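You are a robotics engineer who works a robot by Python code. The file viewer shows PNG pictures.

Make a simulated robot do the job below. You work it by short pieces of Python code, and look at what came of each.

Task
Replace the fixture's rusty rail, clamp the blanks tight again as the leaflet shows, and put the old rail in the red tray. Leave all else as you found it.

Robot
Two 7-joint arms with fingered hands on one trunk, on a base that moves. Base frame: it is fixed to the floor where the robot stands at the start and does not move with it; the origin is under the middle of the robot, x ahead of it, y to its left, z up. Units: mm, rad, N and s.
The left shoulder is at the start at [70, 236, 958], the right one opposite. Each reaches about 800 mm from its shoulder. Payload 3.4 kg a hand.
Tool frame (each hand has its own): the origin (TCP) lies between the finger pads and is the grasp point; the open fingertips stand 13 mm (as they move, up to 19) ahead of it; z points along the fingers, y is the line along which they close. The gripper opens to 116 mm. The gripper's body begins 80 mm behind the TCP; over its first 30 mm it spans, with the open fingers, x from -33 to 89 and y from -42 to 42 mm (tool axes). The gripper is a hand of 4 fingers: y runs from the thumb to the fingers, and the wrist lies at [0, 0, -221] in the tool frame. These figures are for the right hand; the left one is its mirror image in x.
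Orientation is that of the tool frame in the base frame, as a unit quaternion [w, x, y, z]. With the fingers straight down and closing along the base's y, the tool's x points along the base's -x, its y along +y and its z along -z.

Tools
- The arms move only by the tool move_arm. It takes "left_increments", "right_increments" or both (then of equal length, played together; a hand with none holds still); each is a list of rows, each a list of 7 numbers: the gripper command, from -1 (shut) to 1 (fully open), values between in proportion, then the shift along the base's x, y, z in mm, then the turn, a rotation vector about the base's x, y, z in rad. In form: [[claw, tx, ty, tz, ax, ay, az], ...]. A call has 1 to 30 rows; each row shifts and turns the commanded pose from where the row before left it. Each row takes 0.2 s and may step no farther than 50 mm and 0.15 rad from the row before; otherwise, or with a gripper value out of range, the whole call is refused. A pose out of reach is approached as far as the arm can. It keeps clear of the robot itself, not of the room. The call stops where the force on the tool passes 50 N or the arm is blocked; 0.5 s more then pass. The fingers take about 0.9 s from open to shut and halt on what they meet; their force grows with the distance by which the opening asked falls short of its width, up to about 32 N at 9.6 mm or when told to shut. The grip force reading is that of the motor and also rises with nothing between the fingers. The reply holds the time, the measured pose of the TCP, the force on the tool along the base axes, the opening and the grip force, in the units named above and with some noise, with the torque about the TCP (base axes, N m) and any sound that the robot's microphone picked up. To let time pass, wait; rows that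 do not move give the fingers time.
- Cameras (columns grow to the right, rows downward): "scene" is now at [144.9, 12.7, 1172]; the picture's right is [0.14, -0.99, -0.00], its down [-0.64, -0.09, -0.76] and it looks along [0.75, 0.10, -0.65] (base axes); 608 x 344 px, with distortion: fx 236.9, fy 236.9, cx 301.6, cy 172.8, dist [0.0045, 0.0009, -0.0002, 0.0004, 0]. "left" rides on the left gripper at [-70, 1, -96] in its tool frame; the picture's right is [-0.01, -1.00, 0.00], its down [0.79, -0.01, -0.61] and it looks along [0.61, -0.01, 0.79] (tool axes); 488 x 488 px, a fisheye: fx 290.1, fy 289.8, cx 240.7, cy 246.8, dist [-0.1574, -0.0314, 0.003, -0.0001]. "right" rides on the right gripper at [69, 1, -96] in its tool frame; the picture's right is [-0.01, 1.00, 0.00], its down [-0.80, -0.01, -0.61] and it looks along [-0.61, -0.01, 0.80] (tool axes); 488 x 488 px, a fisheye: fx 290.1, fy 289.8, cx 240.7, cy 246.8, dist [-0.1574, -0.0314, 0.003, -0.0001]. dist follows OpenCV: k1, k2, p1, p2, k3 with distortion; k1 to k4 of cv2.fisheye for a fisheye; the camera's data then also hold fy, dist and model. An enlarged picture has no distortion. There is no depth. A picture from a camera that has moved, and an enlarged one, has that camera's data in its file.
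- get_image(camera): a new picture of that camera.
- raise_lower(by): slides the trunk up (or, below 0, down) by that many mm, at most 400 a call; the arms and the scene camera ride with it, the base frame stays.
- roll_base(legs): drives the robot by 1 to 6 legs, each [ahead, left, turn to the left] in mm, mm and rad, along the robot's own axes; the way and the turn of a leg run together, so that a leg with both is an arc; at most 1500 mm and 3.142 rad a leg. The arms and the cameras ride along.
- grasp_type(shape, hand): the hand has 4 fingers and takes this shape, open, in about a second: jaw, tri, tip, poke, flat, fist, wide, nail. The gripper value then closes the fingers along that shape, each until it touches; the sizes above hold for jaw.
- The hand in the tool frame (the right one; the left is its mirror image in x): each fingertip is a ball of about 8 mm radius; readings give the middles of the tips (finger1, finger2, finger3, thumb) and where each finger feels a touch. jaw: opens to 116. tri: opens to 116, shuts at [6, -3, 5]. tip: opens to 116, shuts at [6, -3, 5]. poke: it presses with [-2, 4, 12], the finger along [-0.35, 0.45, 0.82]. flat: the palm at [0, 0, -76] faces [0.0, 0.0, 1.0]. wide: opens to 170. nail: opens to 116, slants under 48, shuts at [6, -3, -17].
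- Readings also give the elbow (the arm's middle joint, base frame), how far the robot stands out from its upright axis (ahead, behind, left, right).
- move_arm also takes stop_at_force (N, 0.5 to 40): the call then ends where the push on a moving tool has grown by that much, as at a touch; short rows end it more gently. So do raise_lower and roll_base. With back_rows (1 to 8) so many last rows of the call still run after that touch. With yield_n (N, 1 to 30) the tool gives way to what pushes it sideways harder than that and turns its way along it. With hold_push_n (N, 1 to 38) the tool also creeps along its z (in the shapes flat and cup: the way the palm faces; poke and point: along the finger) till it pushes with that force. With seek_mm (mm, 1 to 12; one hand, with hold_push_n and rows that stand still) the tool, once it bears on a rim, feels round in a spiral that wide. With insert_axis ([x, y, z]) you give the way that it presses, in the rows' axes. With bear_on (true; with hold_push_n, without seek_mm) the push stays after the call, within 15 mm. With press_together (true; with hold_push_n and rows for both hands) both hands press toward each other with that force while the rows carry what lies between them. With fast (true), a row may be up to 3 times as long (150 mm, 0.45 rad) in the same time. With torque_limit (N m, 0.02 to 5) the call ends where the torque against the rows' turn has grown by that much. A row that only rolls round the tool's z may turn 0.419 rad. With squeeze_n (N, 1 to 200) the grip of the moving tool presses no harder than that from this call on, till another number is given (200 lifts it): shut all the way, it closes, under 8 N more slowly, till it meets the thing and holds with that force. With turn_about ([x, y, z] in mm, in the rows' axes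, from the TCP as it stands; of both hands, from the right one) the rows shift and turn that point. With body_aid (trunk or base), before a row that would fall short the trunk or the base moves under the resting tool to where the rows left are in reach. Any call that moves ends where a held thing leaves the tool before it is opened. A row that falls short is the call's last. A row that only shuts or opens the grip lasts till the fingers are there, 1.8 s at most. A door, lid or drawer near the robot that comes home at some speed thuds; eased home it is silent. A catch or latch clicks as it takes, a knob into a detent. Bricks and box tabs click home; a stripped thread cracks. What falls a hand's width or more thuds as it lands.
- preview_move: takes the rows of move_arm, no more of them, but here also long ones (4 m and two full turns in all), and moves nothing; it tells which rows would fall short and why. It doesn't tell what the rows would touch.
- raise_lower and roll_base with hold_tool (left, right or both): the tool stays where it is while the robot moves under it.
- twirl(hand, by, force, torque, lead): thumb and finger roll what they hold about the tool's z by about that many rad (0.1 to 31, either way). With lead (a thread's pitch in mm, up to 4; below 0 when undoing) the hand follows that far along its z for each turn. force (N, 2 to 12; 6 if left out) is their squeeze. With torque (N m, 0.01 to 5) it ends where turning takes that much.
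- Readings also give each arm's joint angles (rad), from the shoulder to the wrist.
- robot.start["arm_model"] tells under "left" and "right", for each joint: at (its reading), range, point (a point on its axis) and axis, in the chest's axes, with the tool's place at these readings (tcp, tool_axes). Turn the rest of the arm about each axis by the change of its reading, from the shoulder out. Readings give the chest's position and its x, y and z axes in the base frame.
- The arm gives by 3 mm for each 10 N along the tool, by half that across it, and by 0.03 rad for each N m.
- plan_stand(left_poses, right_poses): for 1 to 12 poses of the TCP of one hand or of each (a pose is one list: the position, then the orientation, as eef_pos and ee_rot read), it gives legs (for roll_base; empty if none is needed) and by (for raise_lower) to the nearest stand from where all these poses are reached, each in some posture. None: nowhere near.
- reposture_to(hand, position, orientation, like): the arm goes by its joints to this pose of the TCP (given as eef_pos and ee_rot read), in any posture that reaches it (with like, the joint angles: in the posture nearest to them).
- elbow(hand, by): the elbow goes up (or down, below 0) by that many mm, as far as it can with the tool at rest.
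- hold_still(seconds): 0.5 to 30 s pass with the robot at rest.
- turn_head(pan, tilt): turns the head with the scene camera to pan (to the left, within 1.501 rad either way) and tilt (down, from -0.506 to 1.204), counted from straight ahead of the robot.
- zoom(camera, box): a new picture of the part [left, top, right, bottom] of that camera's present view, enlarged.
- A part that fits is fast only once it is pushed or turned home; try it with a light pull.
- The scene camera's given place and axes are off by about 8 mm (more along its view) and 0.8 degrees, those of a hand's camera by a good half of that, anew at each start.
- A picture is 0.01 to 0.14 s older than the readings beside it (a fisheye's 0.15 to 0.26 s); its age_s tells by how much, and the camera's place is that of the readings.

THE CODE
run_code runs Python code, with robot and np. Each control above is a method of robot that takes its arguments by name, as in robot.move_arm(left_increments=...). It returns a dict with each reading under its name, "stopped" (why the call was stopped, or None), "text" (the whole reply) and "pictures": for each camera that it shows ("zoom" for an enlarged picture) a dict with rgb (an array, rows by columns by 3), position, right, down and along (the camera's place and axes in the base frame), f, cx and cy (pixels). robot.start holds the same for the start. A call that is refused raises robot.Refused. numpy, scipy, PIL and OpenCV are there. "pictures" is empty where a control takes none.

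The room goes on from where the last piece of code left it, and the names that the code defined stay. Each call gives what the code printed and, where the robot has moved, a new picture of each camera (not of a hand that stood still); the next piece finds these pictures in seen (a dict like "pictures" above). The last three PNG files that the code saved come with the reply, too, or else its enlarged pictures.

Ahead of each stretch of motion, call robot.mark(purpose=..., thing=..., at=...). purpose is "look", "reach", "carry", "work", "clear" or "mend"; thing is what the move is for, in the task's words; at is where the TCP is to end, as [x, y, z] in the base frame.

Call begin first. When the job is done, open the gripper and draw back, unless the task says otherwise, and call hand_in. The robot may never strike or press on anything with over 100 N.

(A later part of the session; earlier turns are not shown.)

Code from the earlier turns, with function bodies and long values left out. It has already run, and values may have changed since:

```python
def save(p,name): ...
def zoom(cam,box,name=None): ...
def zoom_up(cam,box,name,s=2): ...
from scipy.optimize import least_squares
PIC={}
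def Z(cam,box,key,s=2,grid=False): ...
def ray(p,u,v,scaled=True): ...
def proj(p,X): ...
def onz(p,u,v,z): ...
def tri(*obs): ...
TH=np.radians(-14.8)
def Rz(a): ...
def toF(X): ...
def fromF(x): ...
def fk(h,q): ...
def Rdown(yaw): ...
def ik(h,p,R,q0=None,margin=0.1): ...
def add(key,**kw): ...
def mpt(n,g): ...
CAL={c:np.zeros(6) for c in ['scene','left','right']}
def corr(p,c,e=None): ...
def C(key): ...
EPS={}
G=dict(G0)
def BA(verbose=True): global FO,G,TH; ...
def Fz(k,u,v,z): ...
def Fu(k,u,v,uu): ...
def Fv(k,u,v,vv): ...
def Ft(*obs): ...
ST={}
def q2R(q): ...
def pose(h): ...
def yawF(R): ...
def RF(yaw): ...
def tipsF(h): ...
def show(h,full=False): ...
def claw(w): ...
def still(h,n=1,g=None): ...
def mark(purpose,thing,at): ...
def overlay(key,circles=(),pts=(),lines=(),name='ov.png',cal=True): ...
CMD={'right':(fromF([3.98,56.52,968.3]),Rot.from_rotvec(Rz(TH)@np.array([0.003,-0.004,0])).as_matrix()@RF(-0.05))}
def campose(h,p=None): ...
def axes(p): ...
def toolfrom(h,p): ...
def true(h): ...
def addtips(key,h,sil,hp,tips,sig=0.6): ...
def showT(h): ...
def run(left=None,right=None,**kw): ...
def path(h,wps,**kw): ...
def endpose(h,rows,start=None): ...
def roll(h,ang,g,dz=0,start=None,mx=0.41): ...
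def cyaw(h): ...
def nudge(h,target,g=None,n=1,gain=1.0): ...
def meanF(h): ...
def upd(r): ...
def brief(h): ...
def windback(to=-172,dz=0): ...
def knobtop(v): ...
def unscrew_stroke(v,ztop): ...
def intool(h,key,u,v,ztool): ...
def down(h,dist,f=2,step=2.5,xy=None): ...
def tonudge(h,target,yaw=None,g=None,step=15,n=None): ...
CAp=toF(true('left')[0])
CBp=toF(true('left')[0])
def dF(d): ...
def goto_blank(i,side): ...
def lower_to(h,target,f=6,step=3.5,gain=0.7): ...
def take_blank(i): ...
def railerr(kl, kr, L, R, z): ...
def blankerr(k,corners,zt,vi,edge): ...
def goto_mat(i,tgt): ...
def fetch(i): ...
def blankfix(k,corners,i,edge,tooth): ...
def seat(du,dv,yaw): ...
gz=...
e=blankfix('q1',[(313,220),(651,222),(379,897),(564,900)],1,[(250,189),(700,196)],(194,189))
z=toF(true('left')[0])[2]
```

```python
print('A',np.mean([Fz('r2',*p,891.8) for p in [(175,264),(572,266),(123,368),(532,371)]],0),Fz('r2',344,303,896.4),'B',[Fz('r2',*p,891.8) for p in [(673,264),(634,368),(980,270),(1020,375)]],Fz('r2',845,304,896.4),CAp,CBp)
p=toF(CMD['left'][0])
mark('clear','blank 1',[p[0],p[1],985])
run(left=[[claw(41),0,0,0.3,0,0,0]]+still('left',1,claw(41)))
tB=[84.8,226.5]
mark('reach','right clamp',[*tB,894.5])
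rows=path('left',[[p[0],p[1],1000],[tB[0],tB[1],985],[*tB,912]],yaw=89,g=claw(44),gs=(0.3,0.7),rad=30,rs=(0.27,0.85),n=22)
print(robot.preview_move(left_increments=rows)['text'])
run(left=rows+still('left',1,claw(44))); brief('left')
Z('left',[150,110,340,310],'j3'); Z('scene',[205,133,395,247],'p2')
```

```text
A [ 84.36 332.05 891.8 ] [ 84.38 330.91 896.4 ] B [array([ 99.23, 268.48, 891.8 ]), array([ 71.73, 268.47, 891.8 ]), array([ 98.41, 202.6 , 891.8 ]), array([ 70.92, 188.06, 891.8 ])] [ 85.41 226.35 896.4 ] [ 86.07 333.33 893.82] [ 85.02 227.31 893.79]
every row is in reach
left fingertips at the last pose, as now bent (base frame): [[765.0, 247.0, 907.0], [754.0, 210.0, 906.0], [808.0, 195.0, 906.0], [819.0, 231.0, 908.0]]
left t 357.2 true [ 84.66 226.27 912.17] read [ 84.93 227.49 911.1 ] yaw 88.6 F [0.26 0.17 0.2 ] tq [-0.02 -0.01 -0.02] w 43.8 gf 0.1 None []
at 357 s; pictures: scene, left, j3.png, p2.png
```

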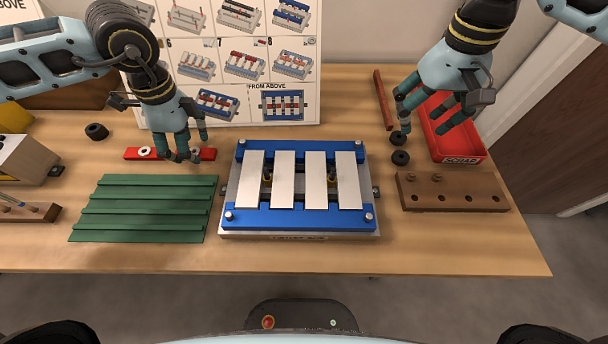

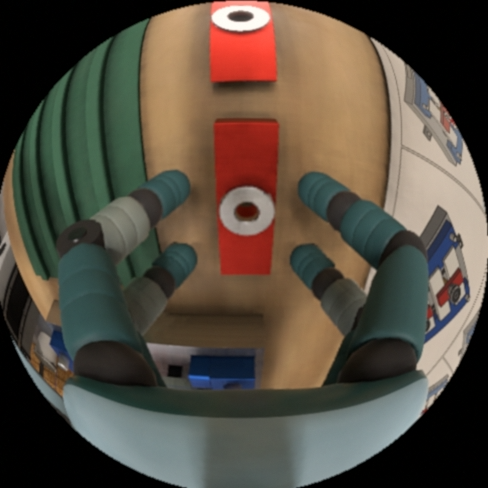

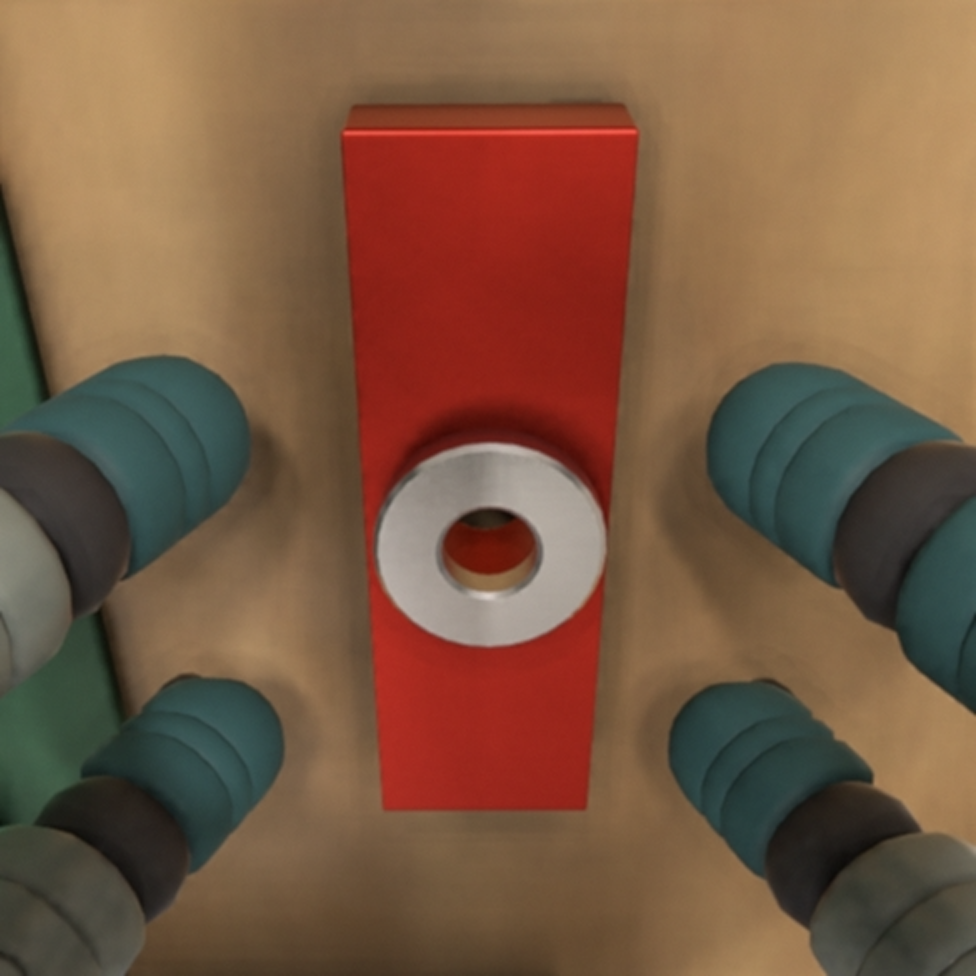

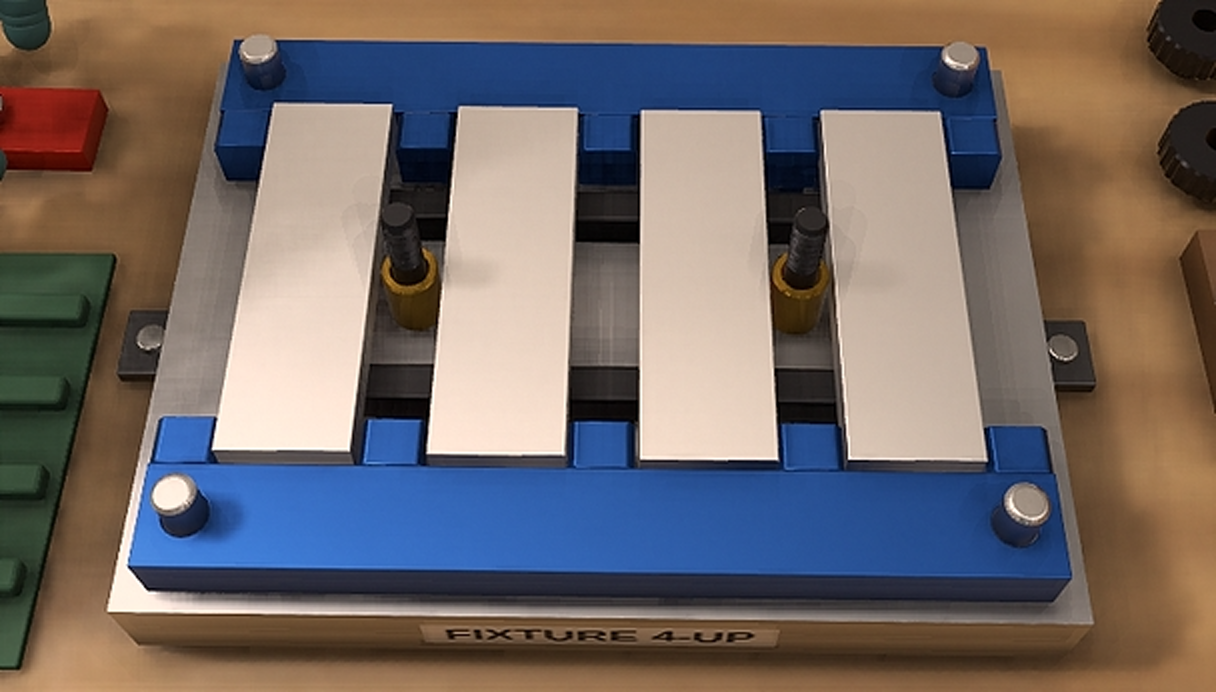

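```python
c=np.array([Fz('j3',*p,891.8) for p in [(342,131),(638,130),(383,809),(587,809)]]); d=c[:2].mean(0)-c[2:].mean(0); print(c.mean(0),np.linalg.norm(d),np.degrees(np.arctan2(d[1],d[0])),Fz('j3',491,548,896.4))
t=c.mean(0)
run(left=tonudge('left',[t[0],t[1],894.7],n=4)); brief('left')
p=toF(true('left')[0]); d=np.clip(np.array([t[0],t[1],894.6])-p,-2,2)*0.7
run(left=[[claw(34),*dF(d),0,0,0]]+still('left',2,-1),squeeze_n=14); brief('left'); print(ST.get('left_touch'))
gz=toF(true('left')[0])[2]
mark('carry','right clamp with its washer',[0,-58,gz+54])
p=toF(CMD['left'][0])
rows=path('left',[[p[0],p[1],1000],[0,-45,1003],[0,-58,995],[0,-58,gz+86]],yaw=90,rad=40,n=28)
print(max(np.linalg.norm(r[1:4]) for r in rows))
run(left=rows+still('left',2)); brief('left')
Z('left',[150,110,340,310],'j2'); Z('left',[95,60,400,330],'j5'); Z('scene',[285,135,386,215],'j6')
```

```text
[ 85.36 226.52 891.8 ] 84.44595214908827 89.23389600268483 [ 85.76 227.19 896.4 ]
left t 358.4 true [ 84.28 227.58 893.71] read [ 84.65 227.   894.6 ] yaw 88.5 F [-0.61  0.35 -0.3 ] tq [ 0.01 -0.01 -0.02] w 43.8 gf 0.0 None []
left t 360.0 true [ 86.5  225.41 892.98] read [ 86.26 225.26 894.3 ] yaw 88.5 F [-0.41 -0.3   0.09] tq [0.02 0.01 0.  ] w 26.0 gf 14.3 None []
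[[-18.8, 14.4, 4.6], [19.2, 13.7, 4.0], [18.8, -13.6, 4.0], [-19.1, -14.2, 4.8]]
21.578962116048086
left t 366.2 true [  1.14 -59.47 978.99] read [ -0.65 -59.02 977.7 ] yaw 90.1 F [-0.02 -0.04 -1.19] tq [0.01 0.   0.02] w 26.0 gf 14.3 None []
at 366 s; pictures: scene, left, j2.png, j5.png, j6.png
```

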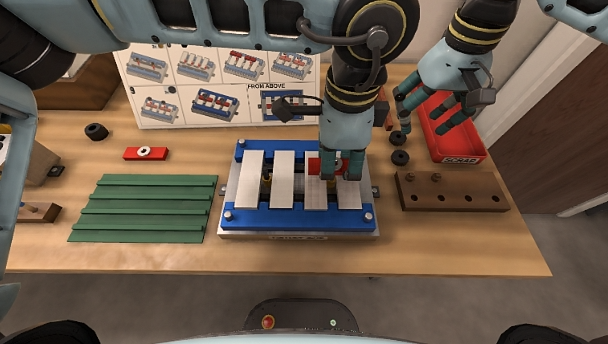

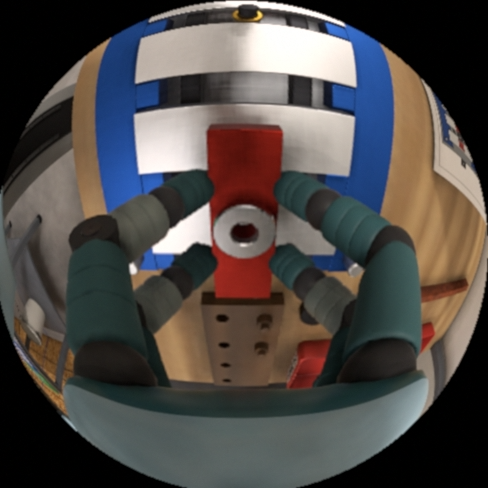

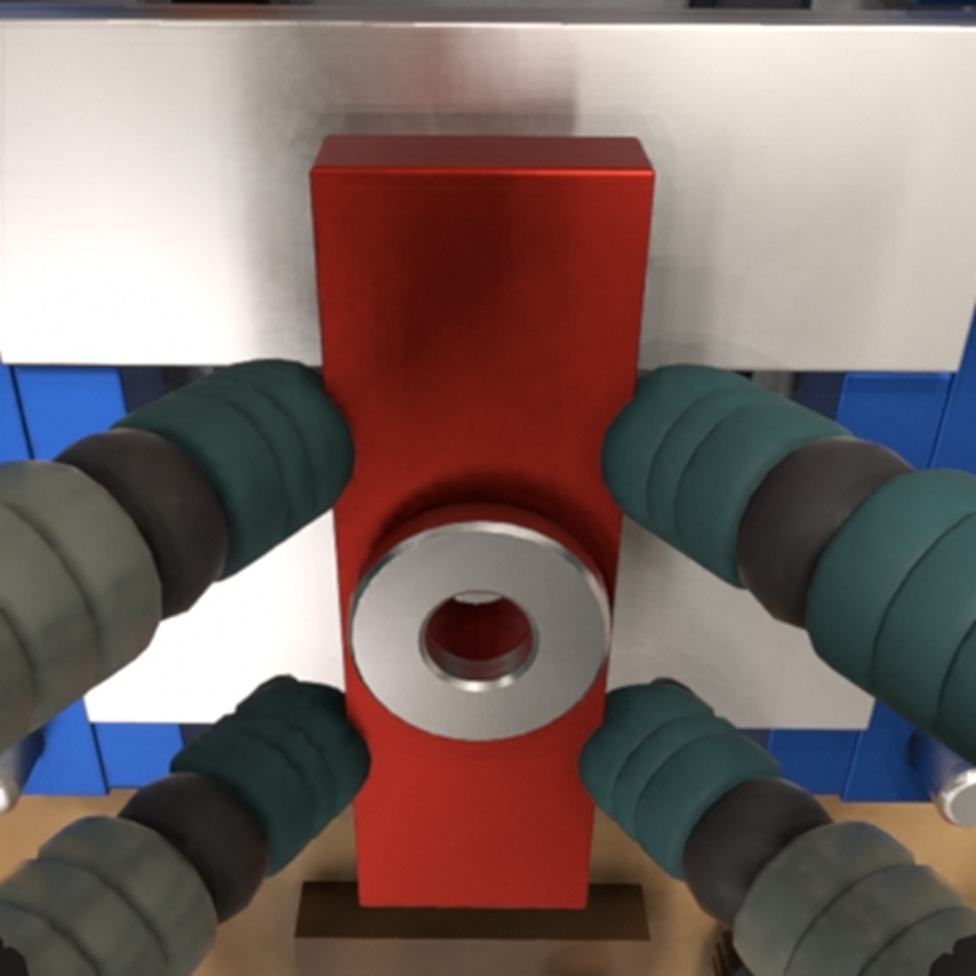

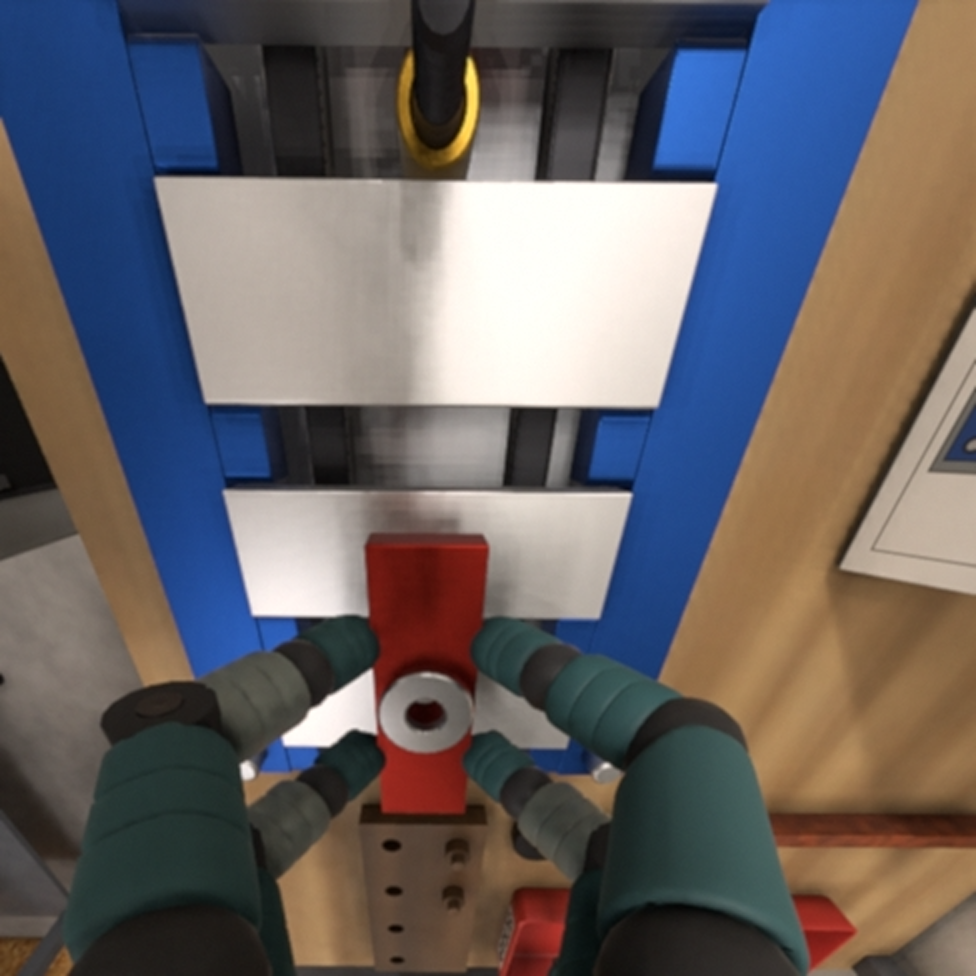

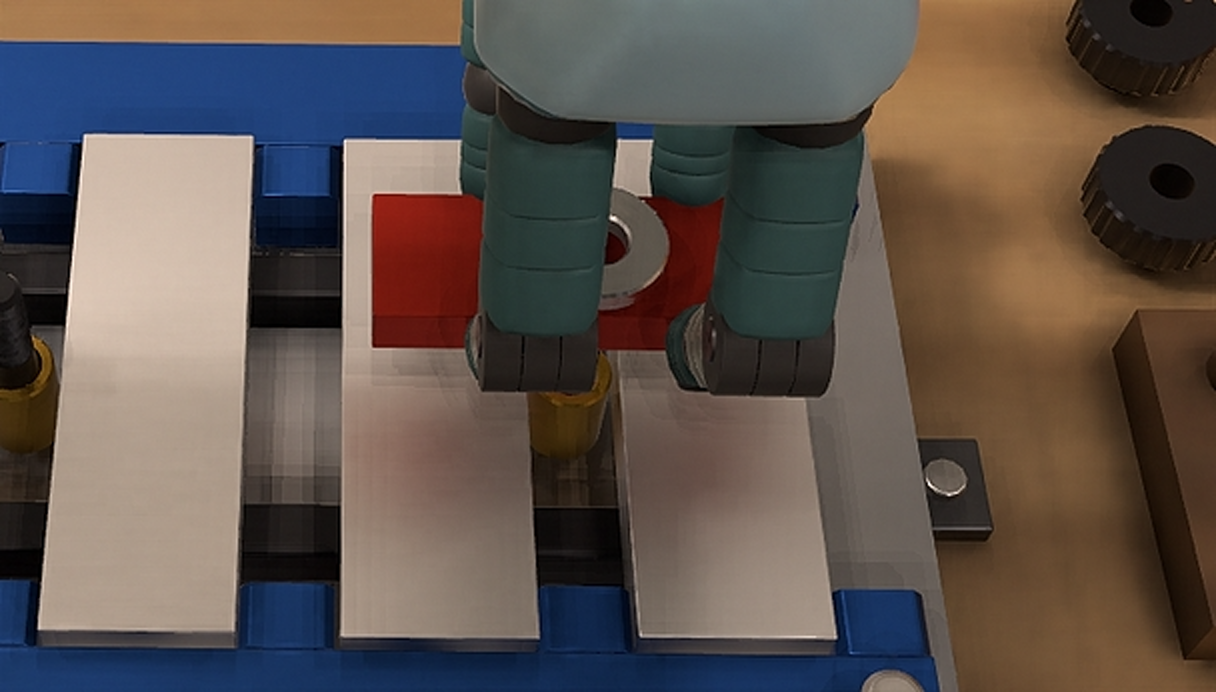

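```python
sL=Fz('p2',398,215,960.6); sR=Fz('p2',811,219,960.6); off=(sL+sR)/2*[1,1,0]; print(sL,sR,off)
LM={}
for n,uv in dict(b1BL=(274,102),b1BR=(392,104),b1FL=(214,451),b1FR=(352,452),b2BL=(459,106),b2BR=(578,108),b2FL=(427,454),b2FR=(566,455),b3BL=(641,110),b3BR=(760,111),b3FL=(639,460),b3FR=(778,461),b4BL=(821,110),b4BR=(941,112),b4FL=(848,459),b4FR=(988,461)).items():
    LM[n]=Fz('p2',*uv,933.8)-off
for n in ['dFL','dFR','dBL','dBR','tL','tR']: LM[n]=toF(mpt(n,G))
print({i:np.mean([LM['b%d%s'%(i,s)] for s in ('BL','BR','FL','FR')],0) for i in range(1,5)})
def pnp(obs,keys):
    def f(e): return np.r_[np.concatenate([(proj(corr(PIC[k],CAL[PIC[k]['cam']],e),fromF(LM[n]))-uv)/1.2 for k,n,uv in obs]),e[:3]/2,e[3:]/2]
    s=least_squares(f,np.zeros(6))
    for k in keys: EPS[k]=s.x
    print('pnp shift',Rz(-TH)@s.x[:3],s.x[3:],'rms',np.sqrt((s.fun[:-6]**2).mean())*1.2)
pnp([('j5',n,np.array(uv)) for n,uv in dict(b2FL=(154,176),b2BL=(718,183),b2FR=(205,403),b2BR=(658,408),b3FL=(222,490),b3BL=(633,492),b3FR=(250,615),b3BR=(601,619),b4FR=(283,745),b4BR=(566,749)).items()]+[('j2','b3FR',np.array((2,363))),('j2','b3BR',np.array((958,372))),('j2','b4FR',np.array((88,721))),('j2','b4BR',np.array((868,729)))],['j5','j2'])
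def clampfix(k,corners,washer,L=85.5):
    zt=toF(toolfrom('left',PIC[k])[0])[2]-2
    for _ in range(8):
        c=np.array([Fz(k,*q,zt) for q in corners]); d=c[:2].mean(0)-c[2:].mean(0); zt+=(np.linalg.norm(d)-L)*1.1
    print('centre',c.mean(0),'yaw',np.degrees(np.arctan2(d[1],d[0])),'width',np.linalg.norm(c[0]-c[1]),np.linalg.norm(c[2]-c[3]),'washer',Fz(k,*washer,zt+4.6)); return c.mean(0)
clampfix('j2',[(310,172),(655,175),(359,905),(587,909)],(480,637))
for z in (977,978,979): print(z,Fz('j6',373,195,z),Fz('j6',372,316,z),Fz('j6',372,347,z-12))
print(Fz('j6',945,477,887.6),Fz('j6',341,636,933.8),LM['b3FL'],Fz('j6',344,140,933.8),LM['b3BL'])
```

```text
[  0.21  58.   960.6 ] [  0.32 -57.72 960.6 ] [0.26 0.14 0.  ]
{1: array([ -0.05,  87.39, 933.8 ]), 2: array([ -0.56,  28.57, 933.8 ]), 3: array([ -1.43, -29.33, 933.8 ]), 4: array([ -0.74, -86.61, 933.8 ])}
pnp shift [-2.22  0.85 -0.48] [-1.49  0.26 -1.64] rms 1.137134061077611
centre [ -1.72 -58.86 975.22] yaw 90.14285165374112 width 27.959080044455256 28.275133258443653 washer [ -1.43 -58.22 979.82]
977 [ 11.89 -15.67 977.  ] [-15.89 -15.38 977.  ] [-15.18 -15.67 965.  ]
978 [ 11.15 -15.65 978.  ] [-16.53 -15.35 978.  ] [-15.8  -15.65 966.  ]
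979 [ 10.42 -15.62 979.  ] [-17.18 -15.33 979.  ] [-16.43 -15.62 967.  ]
[  -0.03 -147.22  887.6 ] [-61.02 -10.32 933.8 ] [-61.63 -10.29 933.8 ] [ 58.61 -10.45 933.8 ] [ 58.64 -10.52 933.8 ]
at 366 s; pictures: none, as the robot has not moved
```

```python
run(left=[[-1,*dF([0.6,0.2,-0.9]),0,0,0]]*3+still('left',2)); brief('left')
Z('left',[150,110,340,310],'j2'); Z('left',[95,60,400,330],'j5'); Z('scene',[285,135,386,215],'j6')
```

```text
left t 367.2 true [  1.45 -59.12 974.84] read [  0.88 -58.19 975.1 ] yaw 90.1 F [-0.15  0.07 -0.74] tq [-0.01  0.02  0.  ] w 26.0 gf 13.7 None []
at 367 s; pictures: scene, left, j2.png, j5.png, j6.png
```

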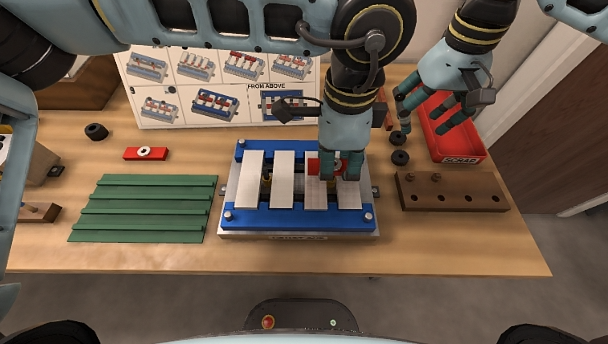

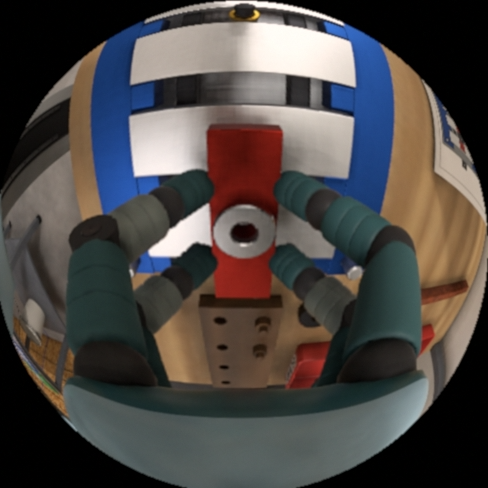

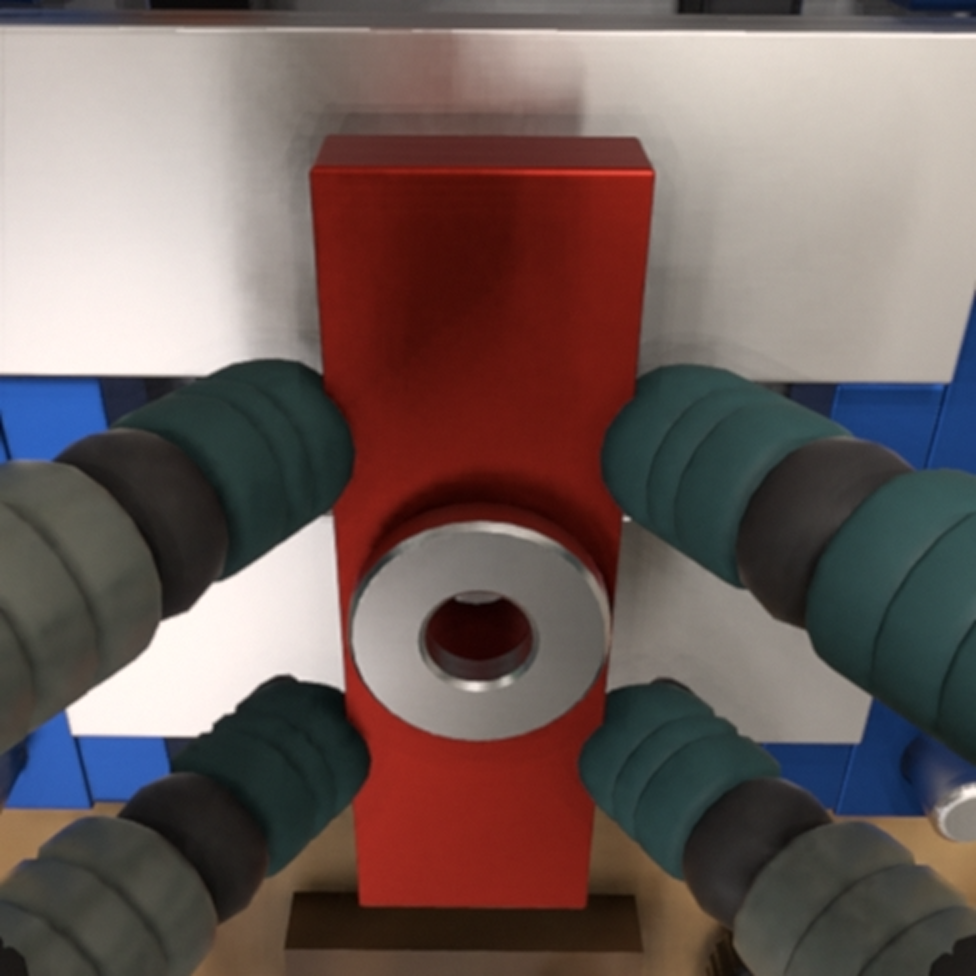

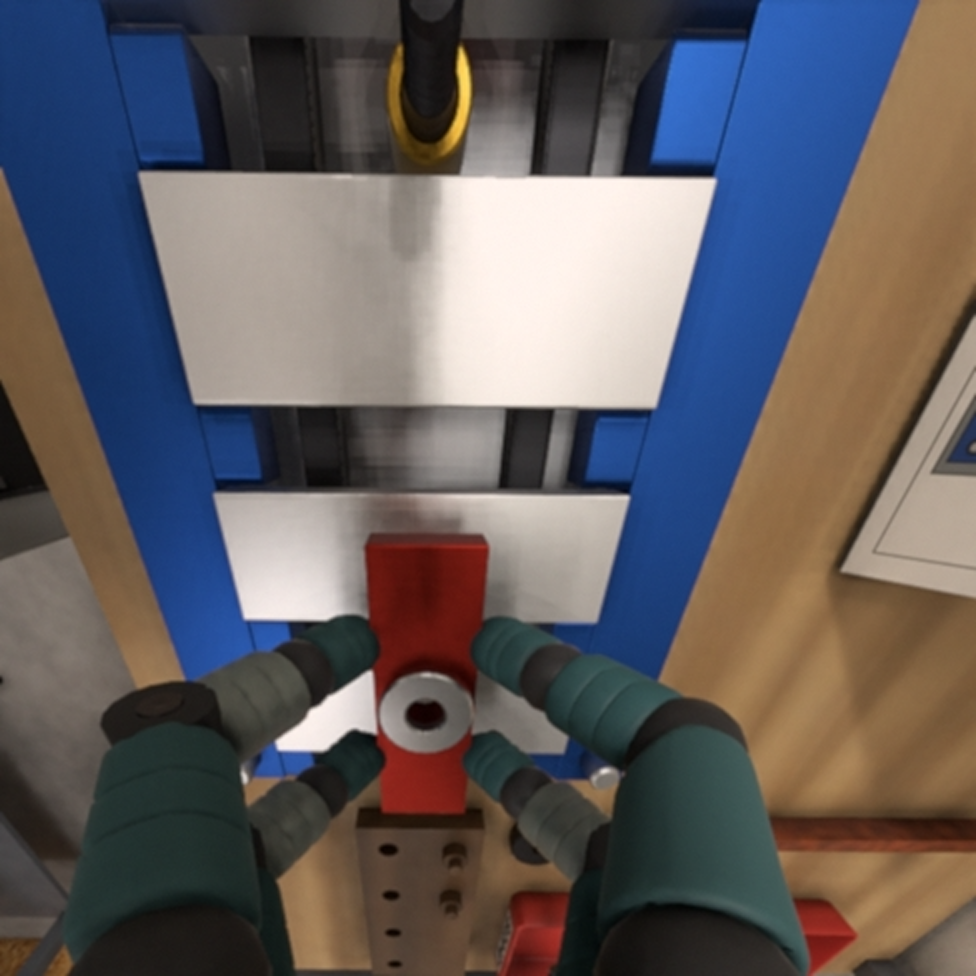

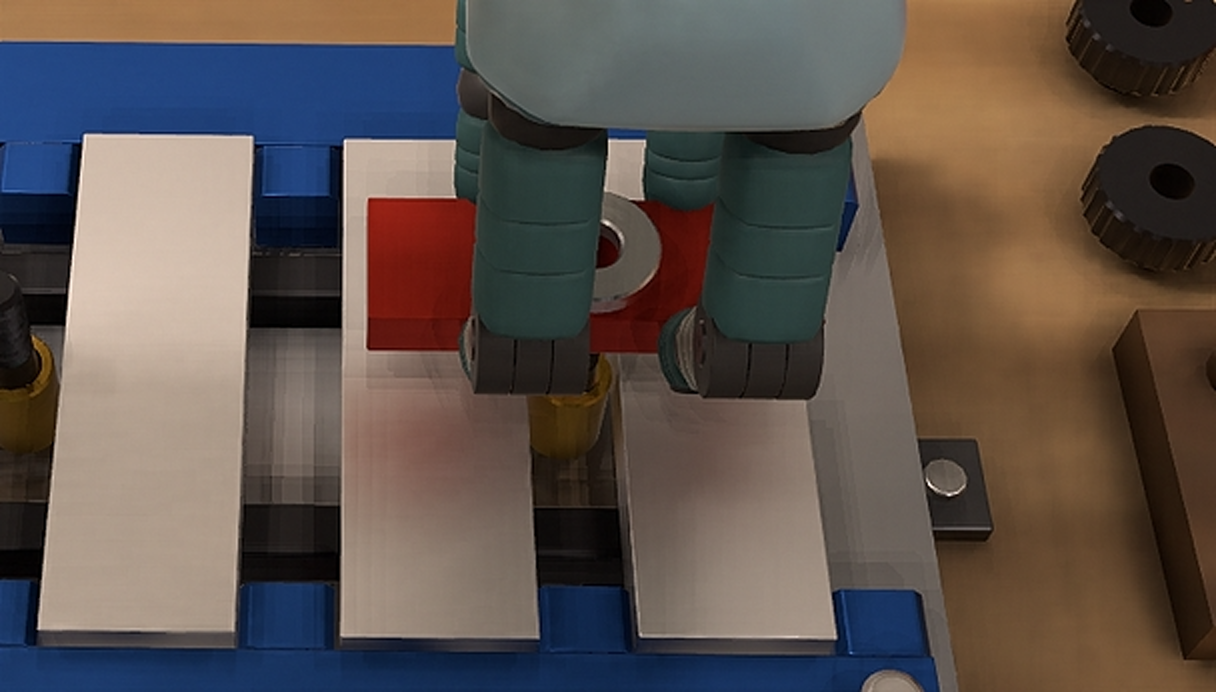

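```python
pnp([('j5',n,np.array(uv)) for n,uv in dict(b2FL=(138,170),b2BL=(716,179),b2FR=(193,404),b2BR=(657,409),b3FL=(213,492),b3BL=(630,494),b3FR=(243,619),b3BR=(598,623),b4FR=(277,749),b4BR=(564,753)).items()]+[('j2','b3BR',np.array((951,382))),('j2','b4FR',np.array((72,735))),('j2','b4BR',np.array((861,743)))],['j5','j2'])
c=clampfix('j2',[(310,172),(655,175),(359,905),(587,909)],(480,637))
print(Fz('j6',368,198,973),Fz('j6',367,318,973))
d=np.array([0,-57.9])-c[:2]; print(d)
if np.linalg.norm(d)<1.0:
    mark('work','right clamp with its washer',[0,-58,gz+54])
    run(left=[[-1,0,0,-1.2,0,0,0]]*8,stop_at_force=4); brief('left')
    Z('left',[150,110,340,310],'j2')
```

```text
pnp shift [-0.81  0.52  0.7 ] [-0.57 -0.45 -0.36] rms 1.1341011099528513
centre [  0.13 -58.74 972.15] yaw 90.15683094185384 width 27.96952557709611 28.27753473528023 washer [  0.42 -58.11 976.75]
[ 14.08 -14.82 973.  ] [-13.76 -14.56 973.  ]
[-0.13  0.84]
left t 369.3 true [  2.76 -58.04 966.28] read [  1.55 -58.73 966.2 ] yaw 90.1 F [-0.63  0.04 -0.8 ] tq [-0.02 -0.01 -0.01] w 26.0 gf 13.1 None []
at 369 s; pictures: scene, left, j2.png
```

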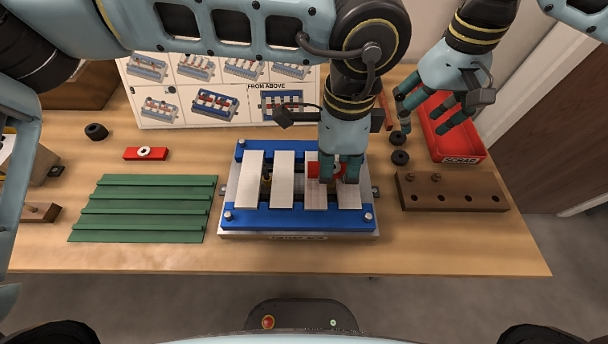

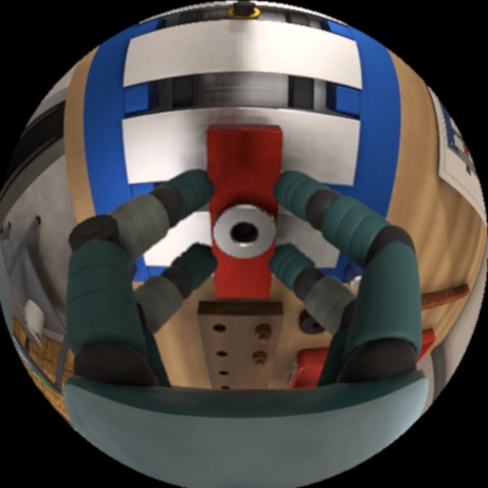

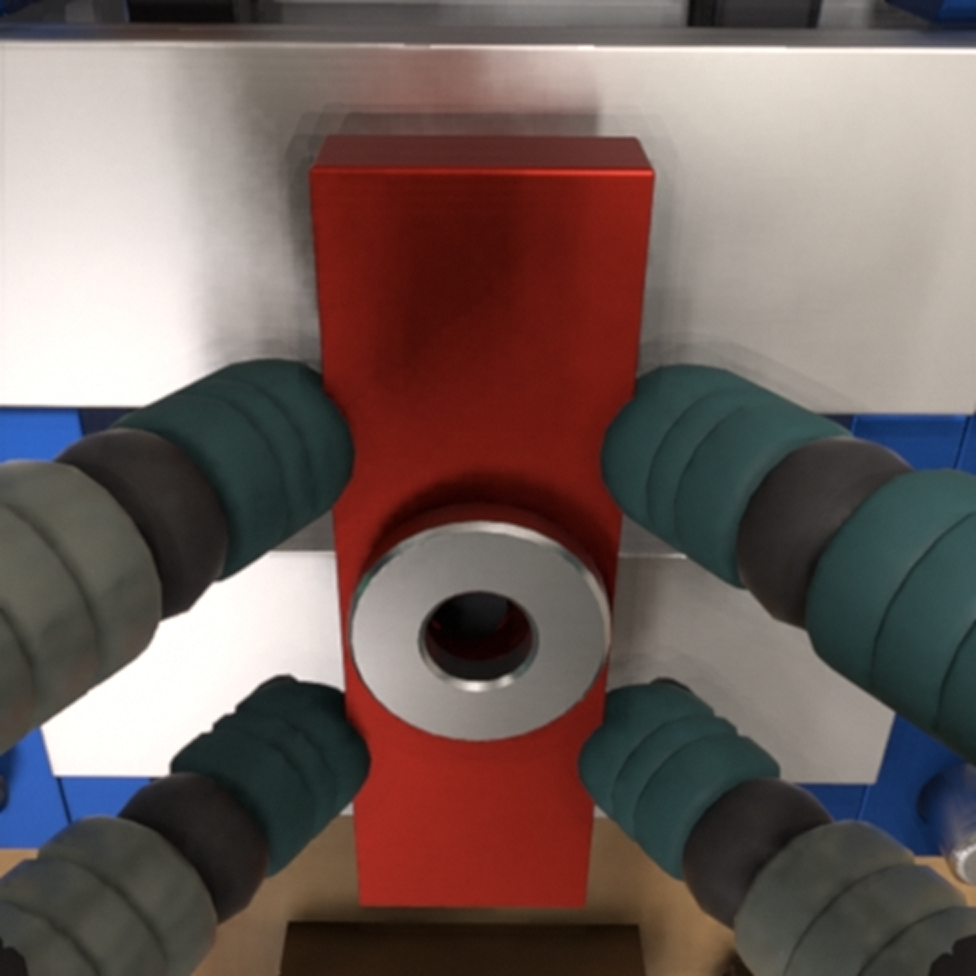

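```python
run(left=[[-1,*dF([-0.1,0,-1.3]),0,0,0]]*8,stop_at_force=5); brief('left')
Z('left',[150,110,340,310],'j2')
```

```text
left t 371.2 true [  1.68 -58.37 956.8 ] read [  1.29 -58.91 955.9 ] yaw 90.1 F [-0.53 -0.35 -1.  ] tq [-0.01  0.01  0.  ] w 26.0 gf 14.0 None []
at 371 s; pictures: scene, left, j2.png
```

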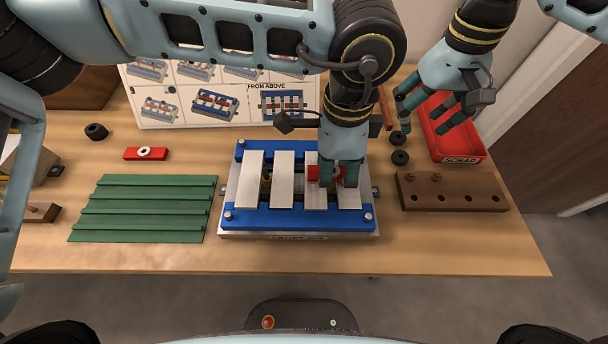

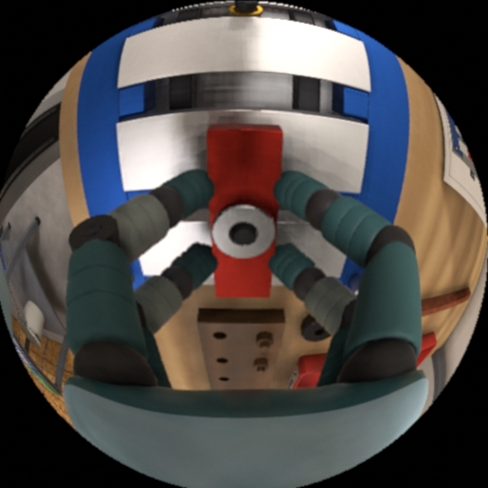

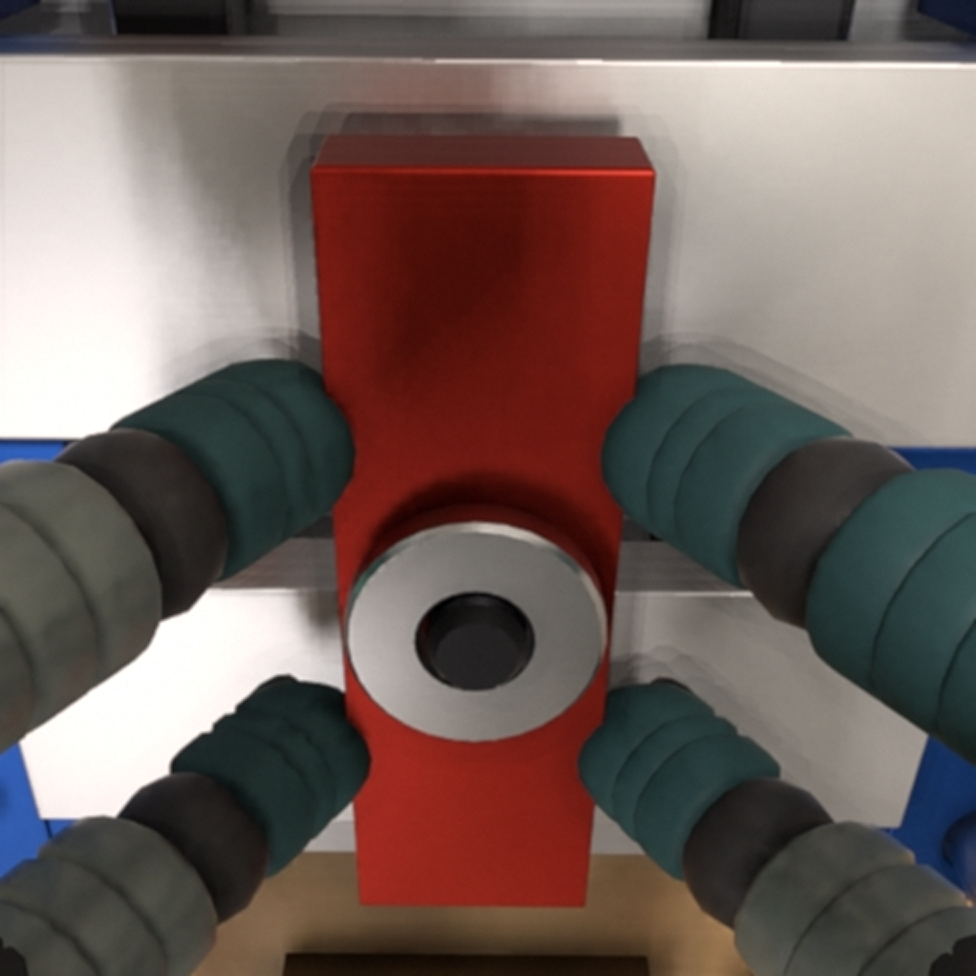

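```python
run(left=[[-1,0,0,-2,0,0,0]]*7,stop_at_force=4); brief('left')
Z('left',[150,110,340,310],'j2')
assert toF(true('left')[0])[2]<950
p=toF(CMD['left'][0])
mark('clear','right clamp',[p[0],p[1],985])
run(left=[[claw(40),0,0,0.6,0,0,0]]+still('left',1,claw(44)))
tA=[84.6,332.2]
mark('reach','left clamp',[*tA,894.5])
rows=path('left',[[p[0],p[1],1003],[tA[0],tA[1]-20,990],[*tA,960],[*tA,912]],yaw=90,rad=30,step=46)
run(left=rows+still('left',1,claw(44))); brief('left')
Z('left',[150,110,340,310],'j3'); Z('scene',[205,133,395,247],'p3')
```

```text
left t 372.9 true [  0.58 -59.4  949.78] read [ -0.28 -59.64 949.4 ] yaw 90.0 F [-0.66  0.13 -0.5 ] tq [-0.04  0.06  0.  ] w 26.0 gf 14.1 stopped in row 6 (left hand): the force on the tool changed by as much as was asked; the commanded pose now lies on the row's line, as far along as the tool got []
left t 377.9 true [ 85.59 334.54 910.7 ] read [ 85.01 333.47 911.2 ] yaw 90.0 F [ 1.17 -0.1   0.2 ] tq [0.01 0.   0.01] w 44.6 gf 0.1 None []
at 378 s; pictures: scene, left, j2.png, j3.png, p3.png
```

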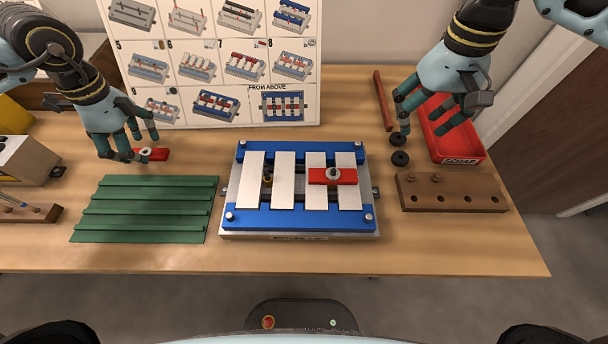

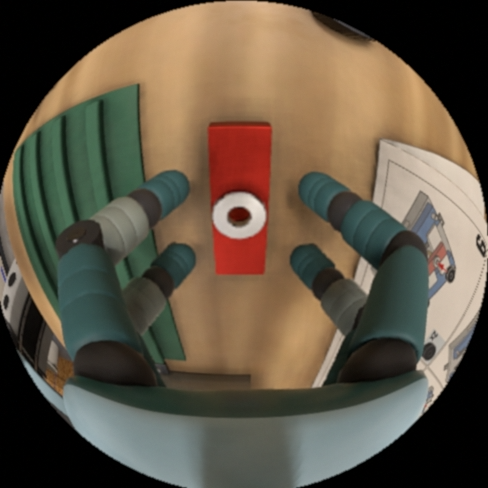

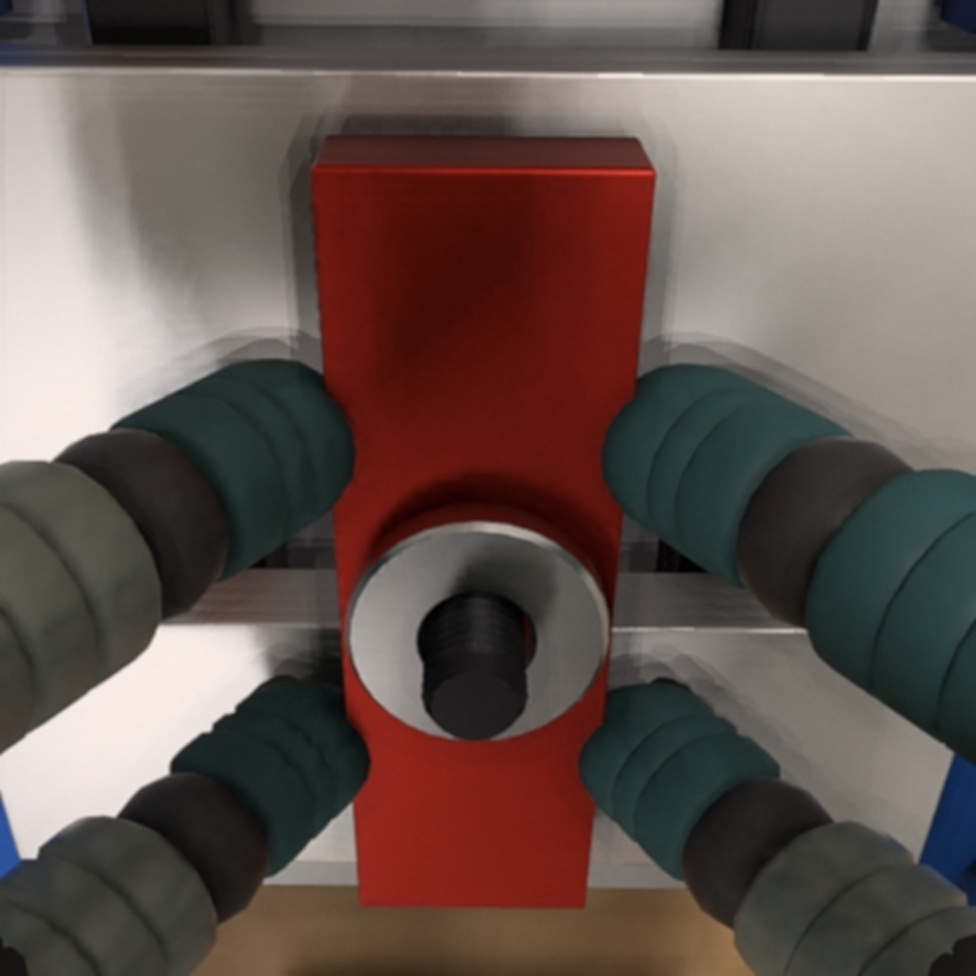

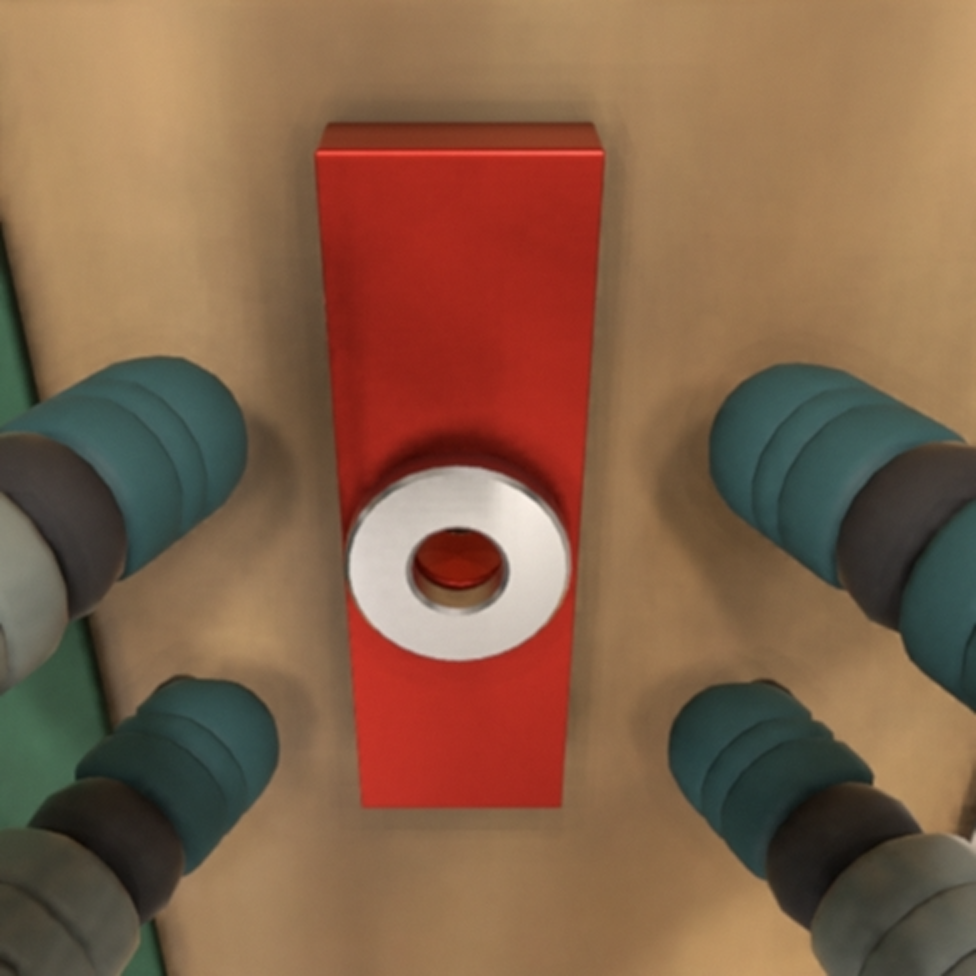

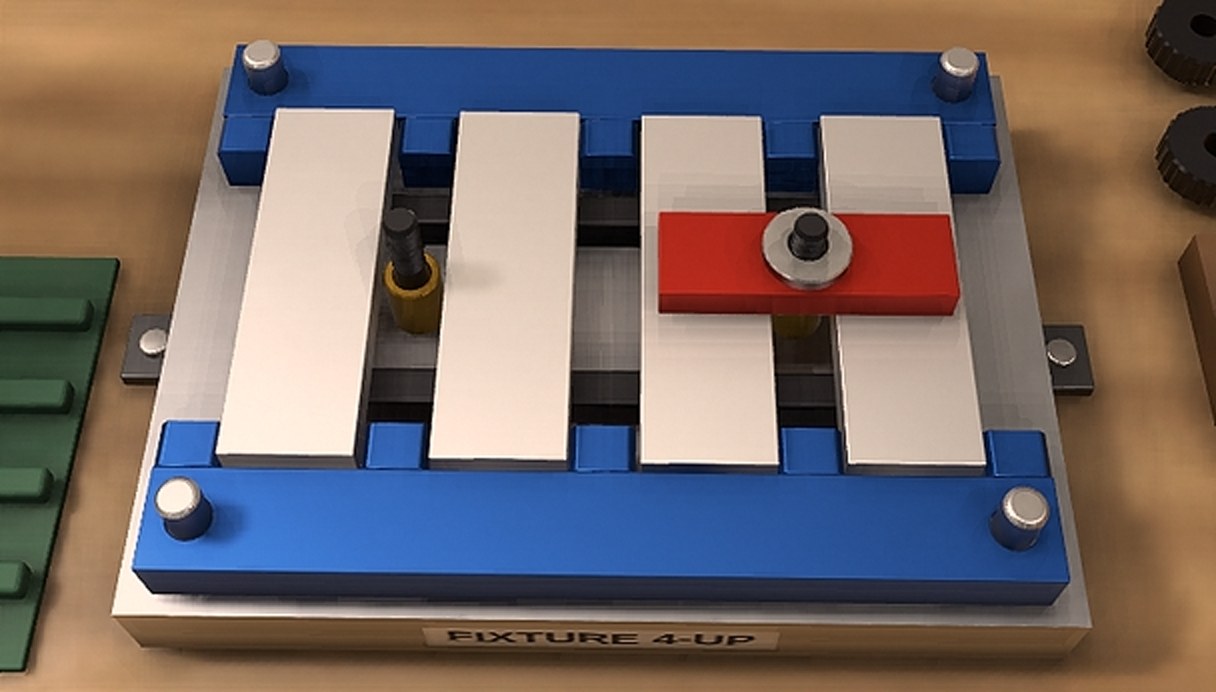

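```python
t=clampfix('j3',[(316,153),(605,153),(361,806),(562,806)],(459,566))
c=np.array([Fz('j3',*p,891.8) for p in [(316,153),(605,153),(361,806),(562,806)]]); t=c.mean(0); print(t)
run(left=tonudge('left',[t[0],t[1],894.9],n=4)); brief('left')
p=toF(true('left')[0]); d=np.clip(np.array([t[0],t[1],894.6])-p,-2,2)*0.6
run(left=[[claw(34),*dF(d),0,0,0]]+still('left',2,-1),squeeze_n=14); brief('left'); print(ST.get('left_touch'))
gz=toF(true('left')[0])[2]
Z('left',[150,110,340,310],'j3')
mark('carry','left clamp with its washer',[0,58,gz+54])
p=toF(CMD['left'][0])
rows=path('left',[[p[0],p[1],1000],[0,70,1003],[0,58.3,995],[0,58.3,gz+85.5]],yaw=90,rad=40,n=28)
run(left=rows+still('left',2)); brief('left')
Z('left',[150,110,340,310],'j2'); Z('left',[95,60,400,330],'j5')
```

```text
centre [ 83.49 331.22 886.07] yaw 90.33819403176005 width 27.89140862699842 28.181528774967138 washer [ 83.25 330.39 890.67]
[ 83.47 334.52 891.8 ]
left t 379.1 true [ 83.75 333.81 895.9 ] read [ 82.95 334.99 895.6 ] yaw 90.0 F [ 0.25 -0.14  0.7 ] tq [-0.01  0.02 -0.03] w 44.6 gf 0.1 None []
left t 380.7 true [ 83.5  335.4  895.33] read [ 82.81 335.88 893.9 ] yaw 89.9 F [-0.19 -0.11  0.01] tq [-0.06  0.    0.  ] w 29.0 gf 14.1 None []
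[[-17.9, 12.4, 2.2], [18.7, 14.1, 3.1], [18.6, -13.9, 4.3], [-19.6, -14.8, 3.5]]
left t 386.8 true [  1.48  60.37 981.01] read [ -0.02  59.13 980.8 ] yaw 89.9 F [-0.07  0.24 -1.26] tq [0.   0.   0.01] w 29.0 gf 13.9 None []
at 387 s; pictures: scene, left, j3.png, j2.png, j5.png
```

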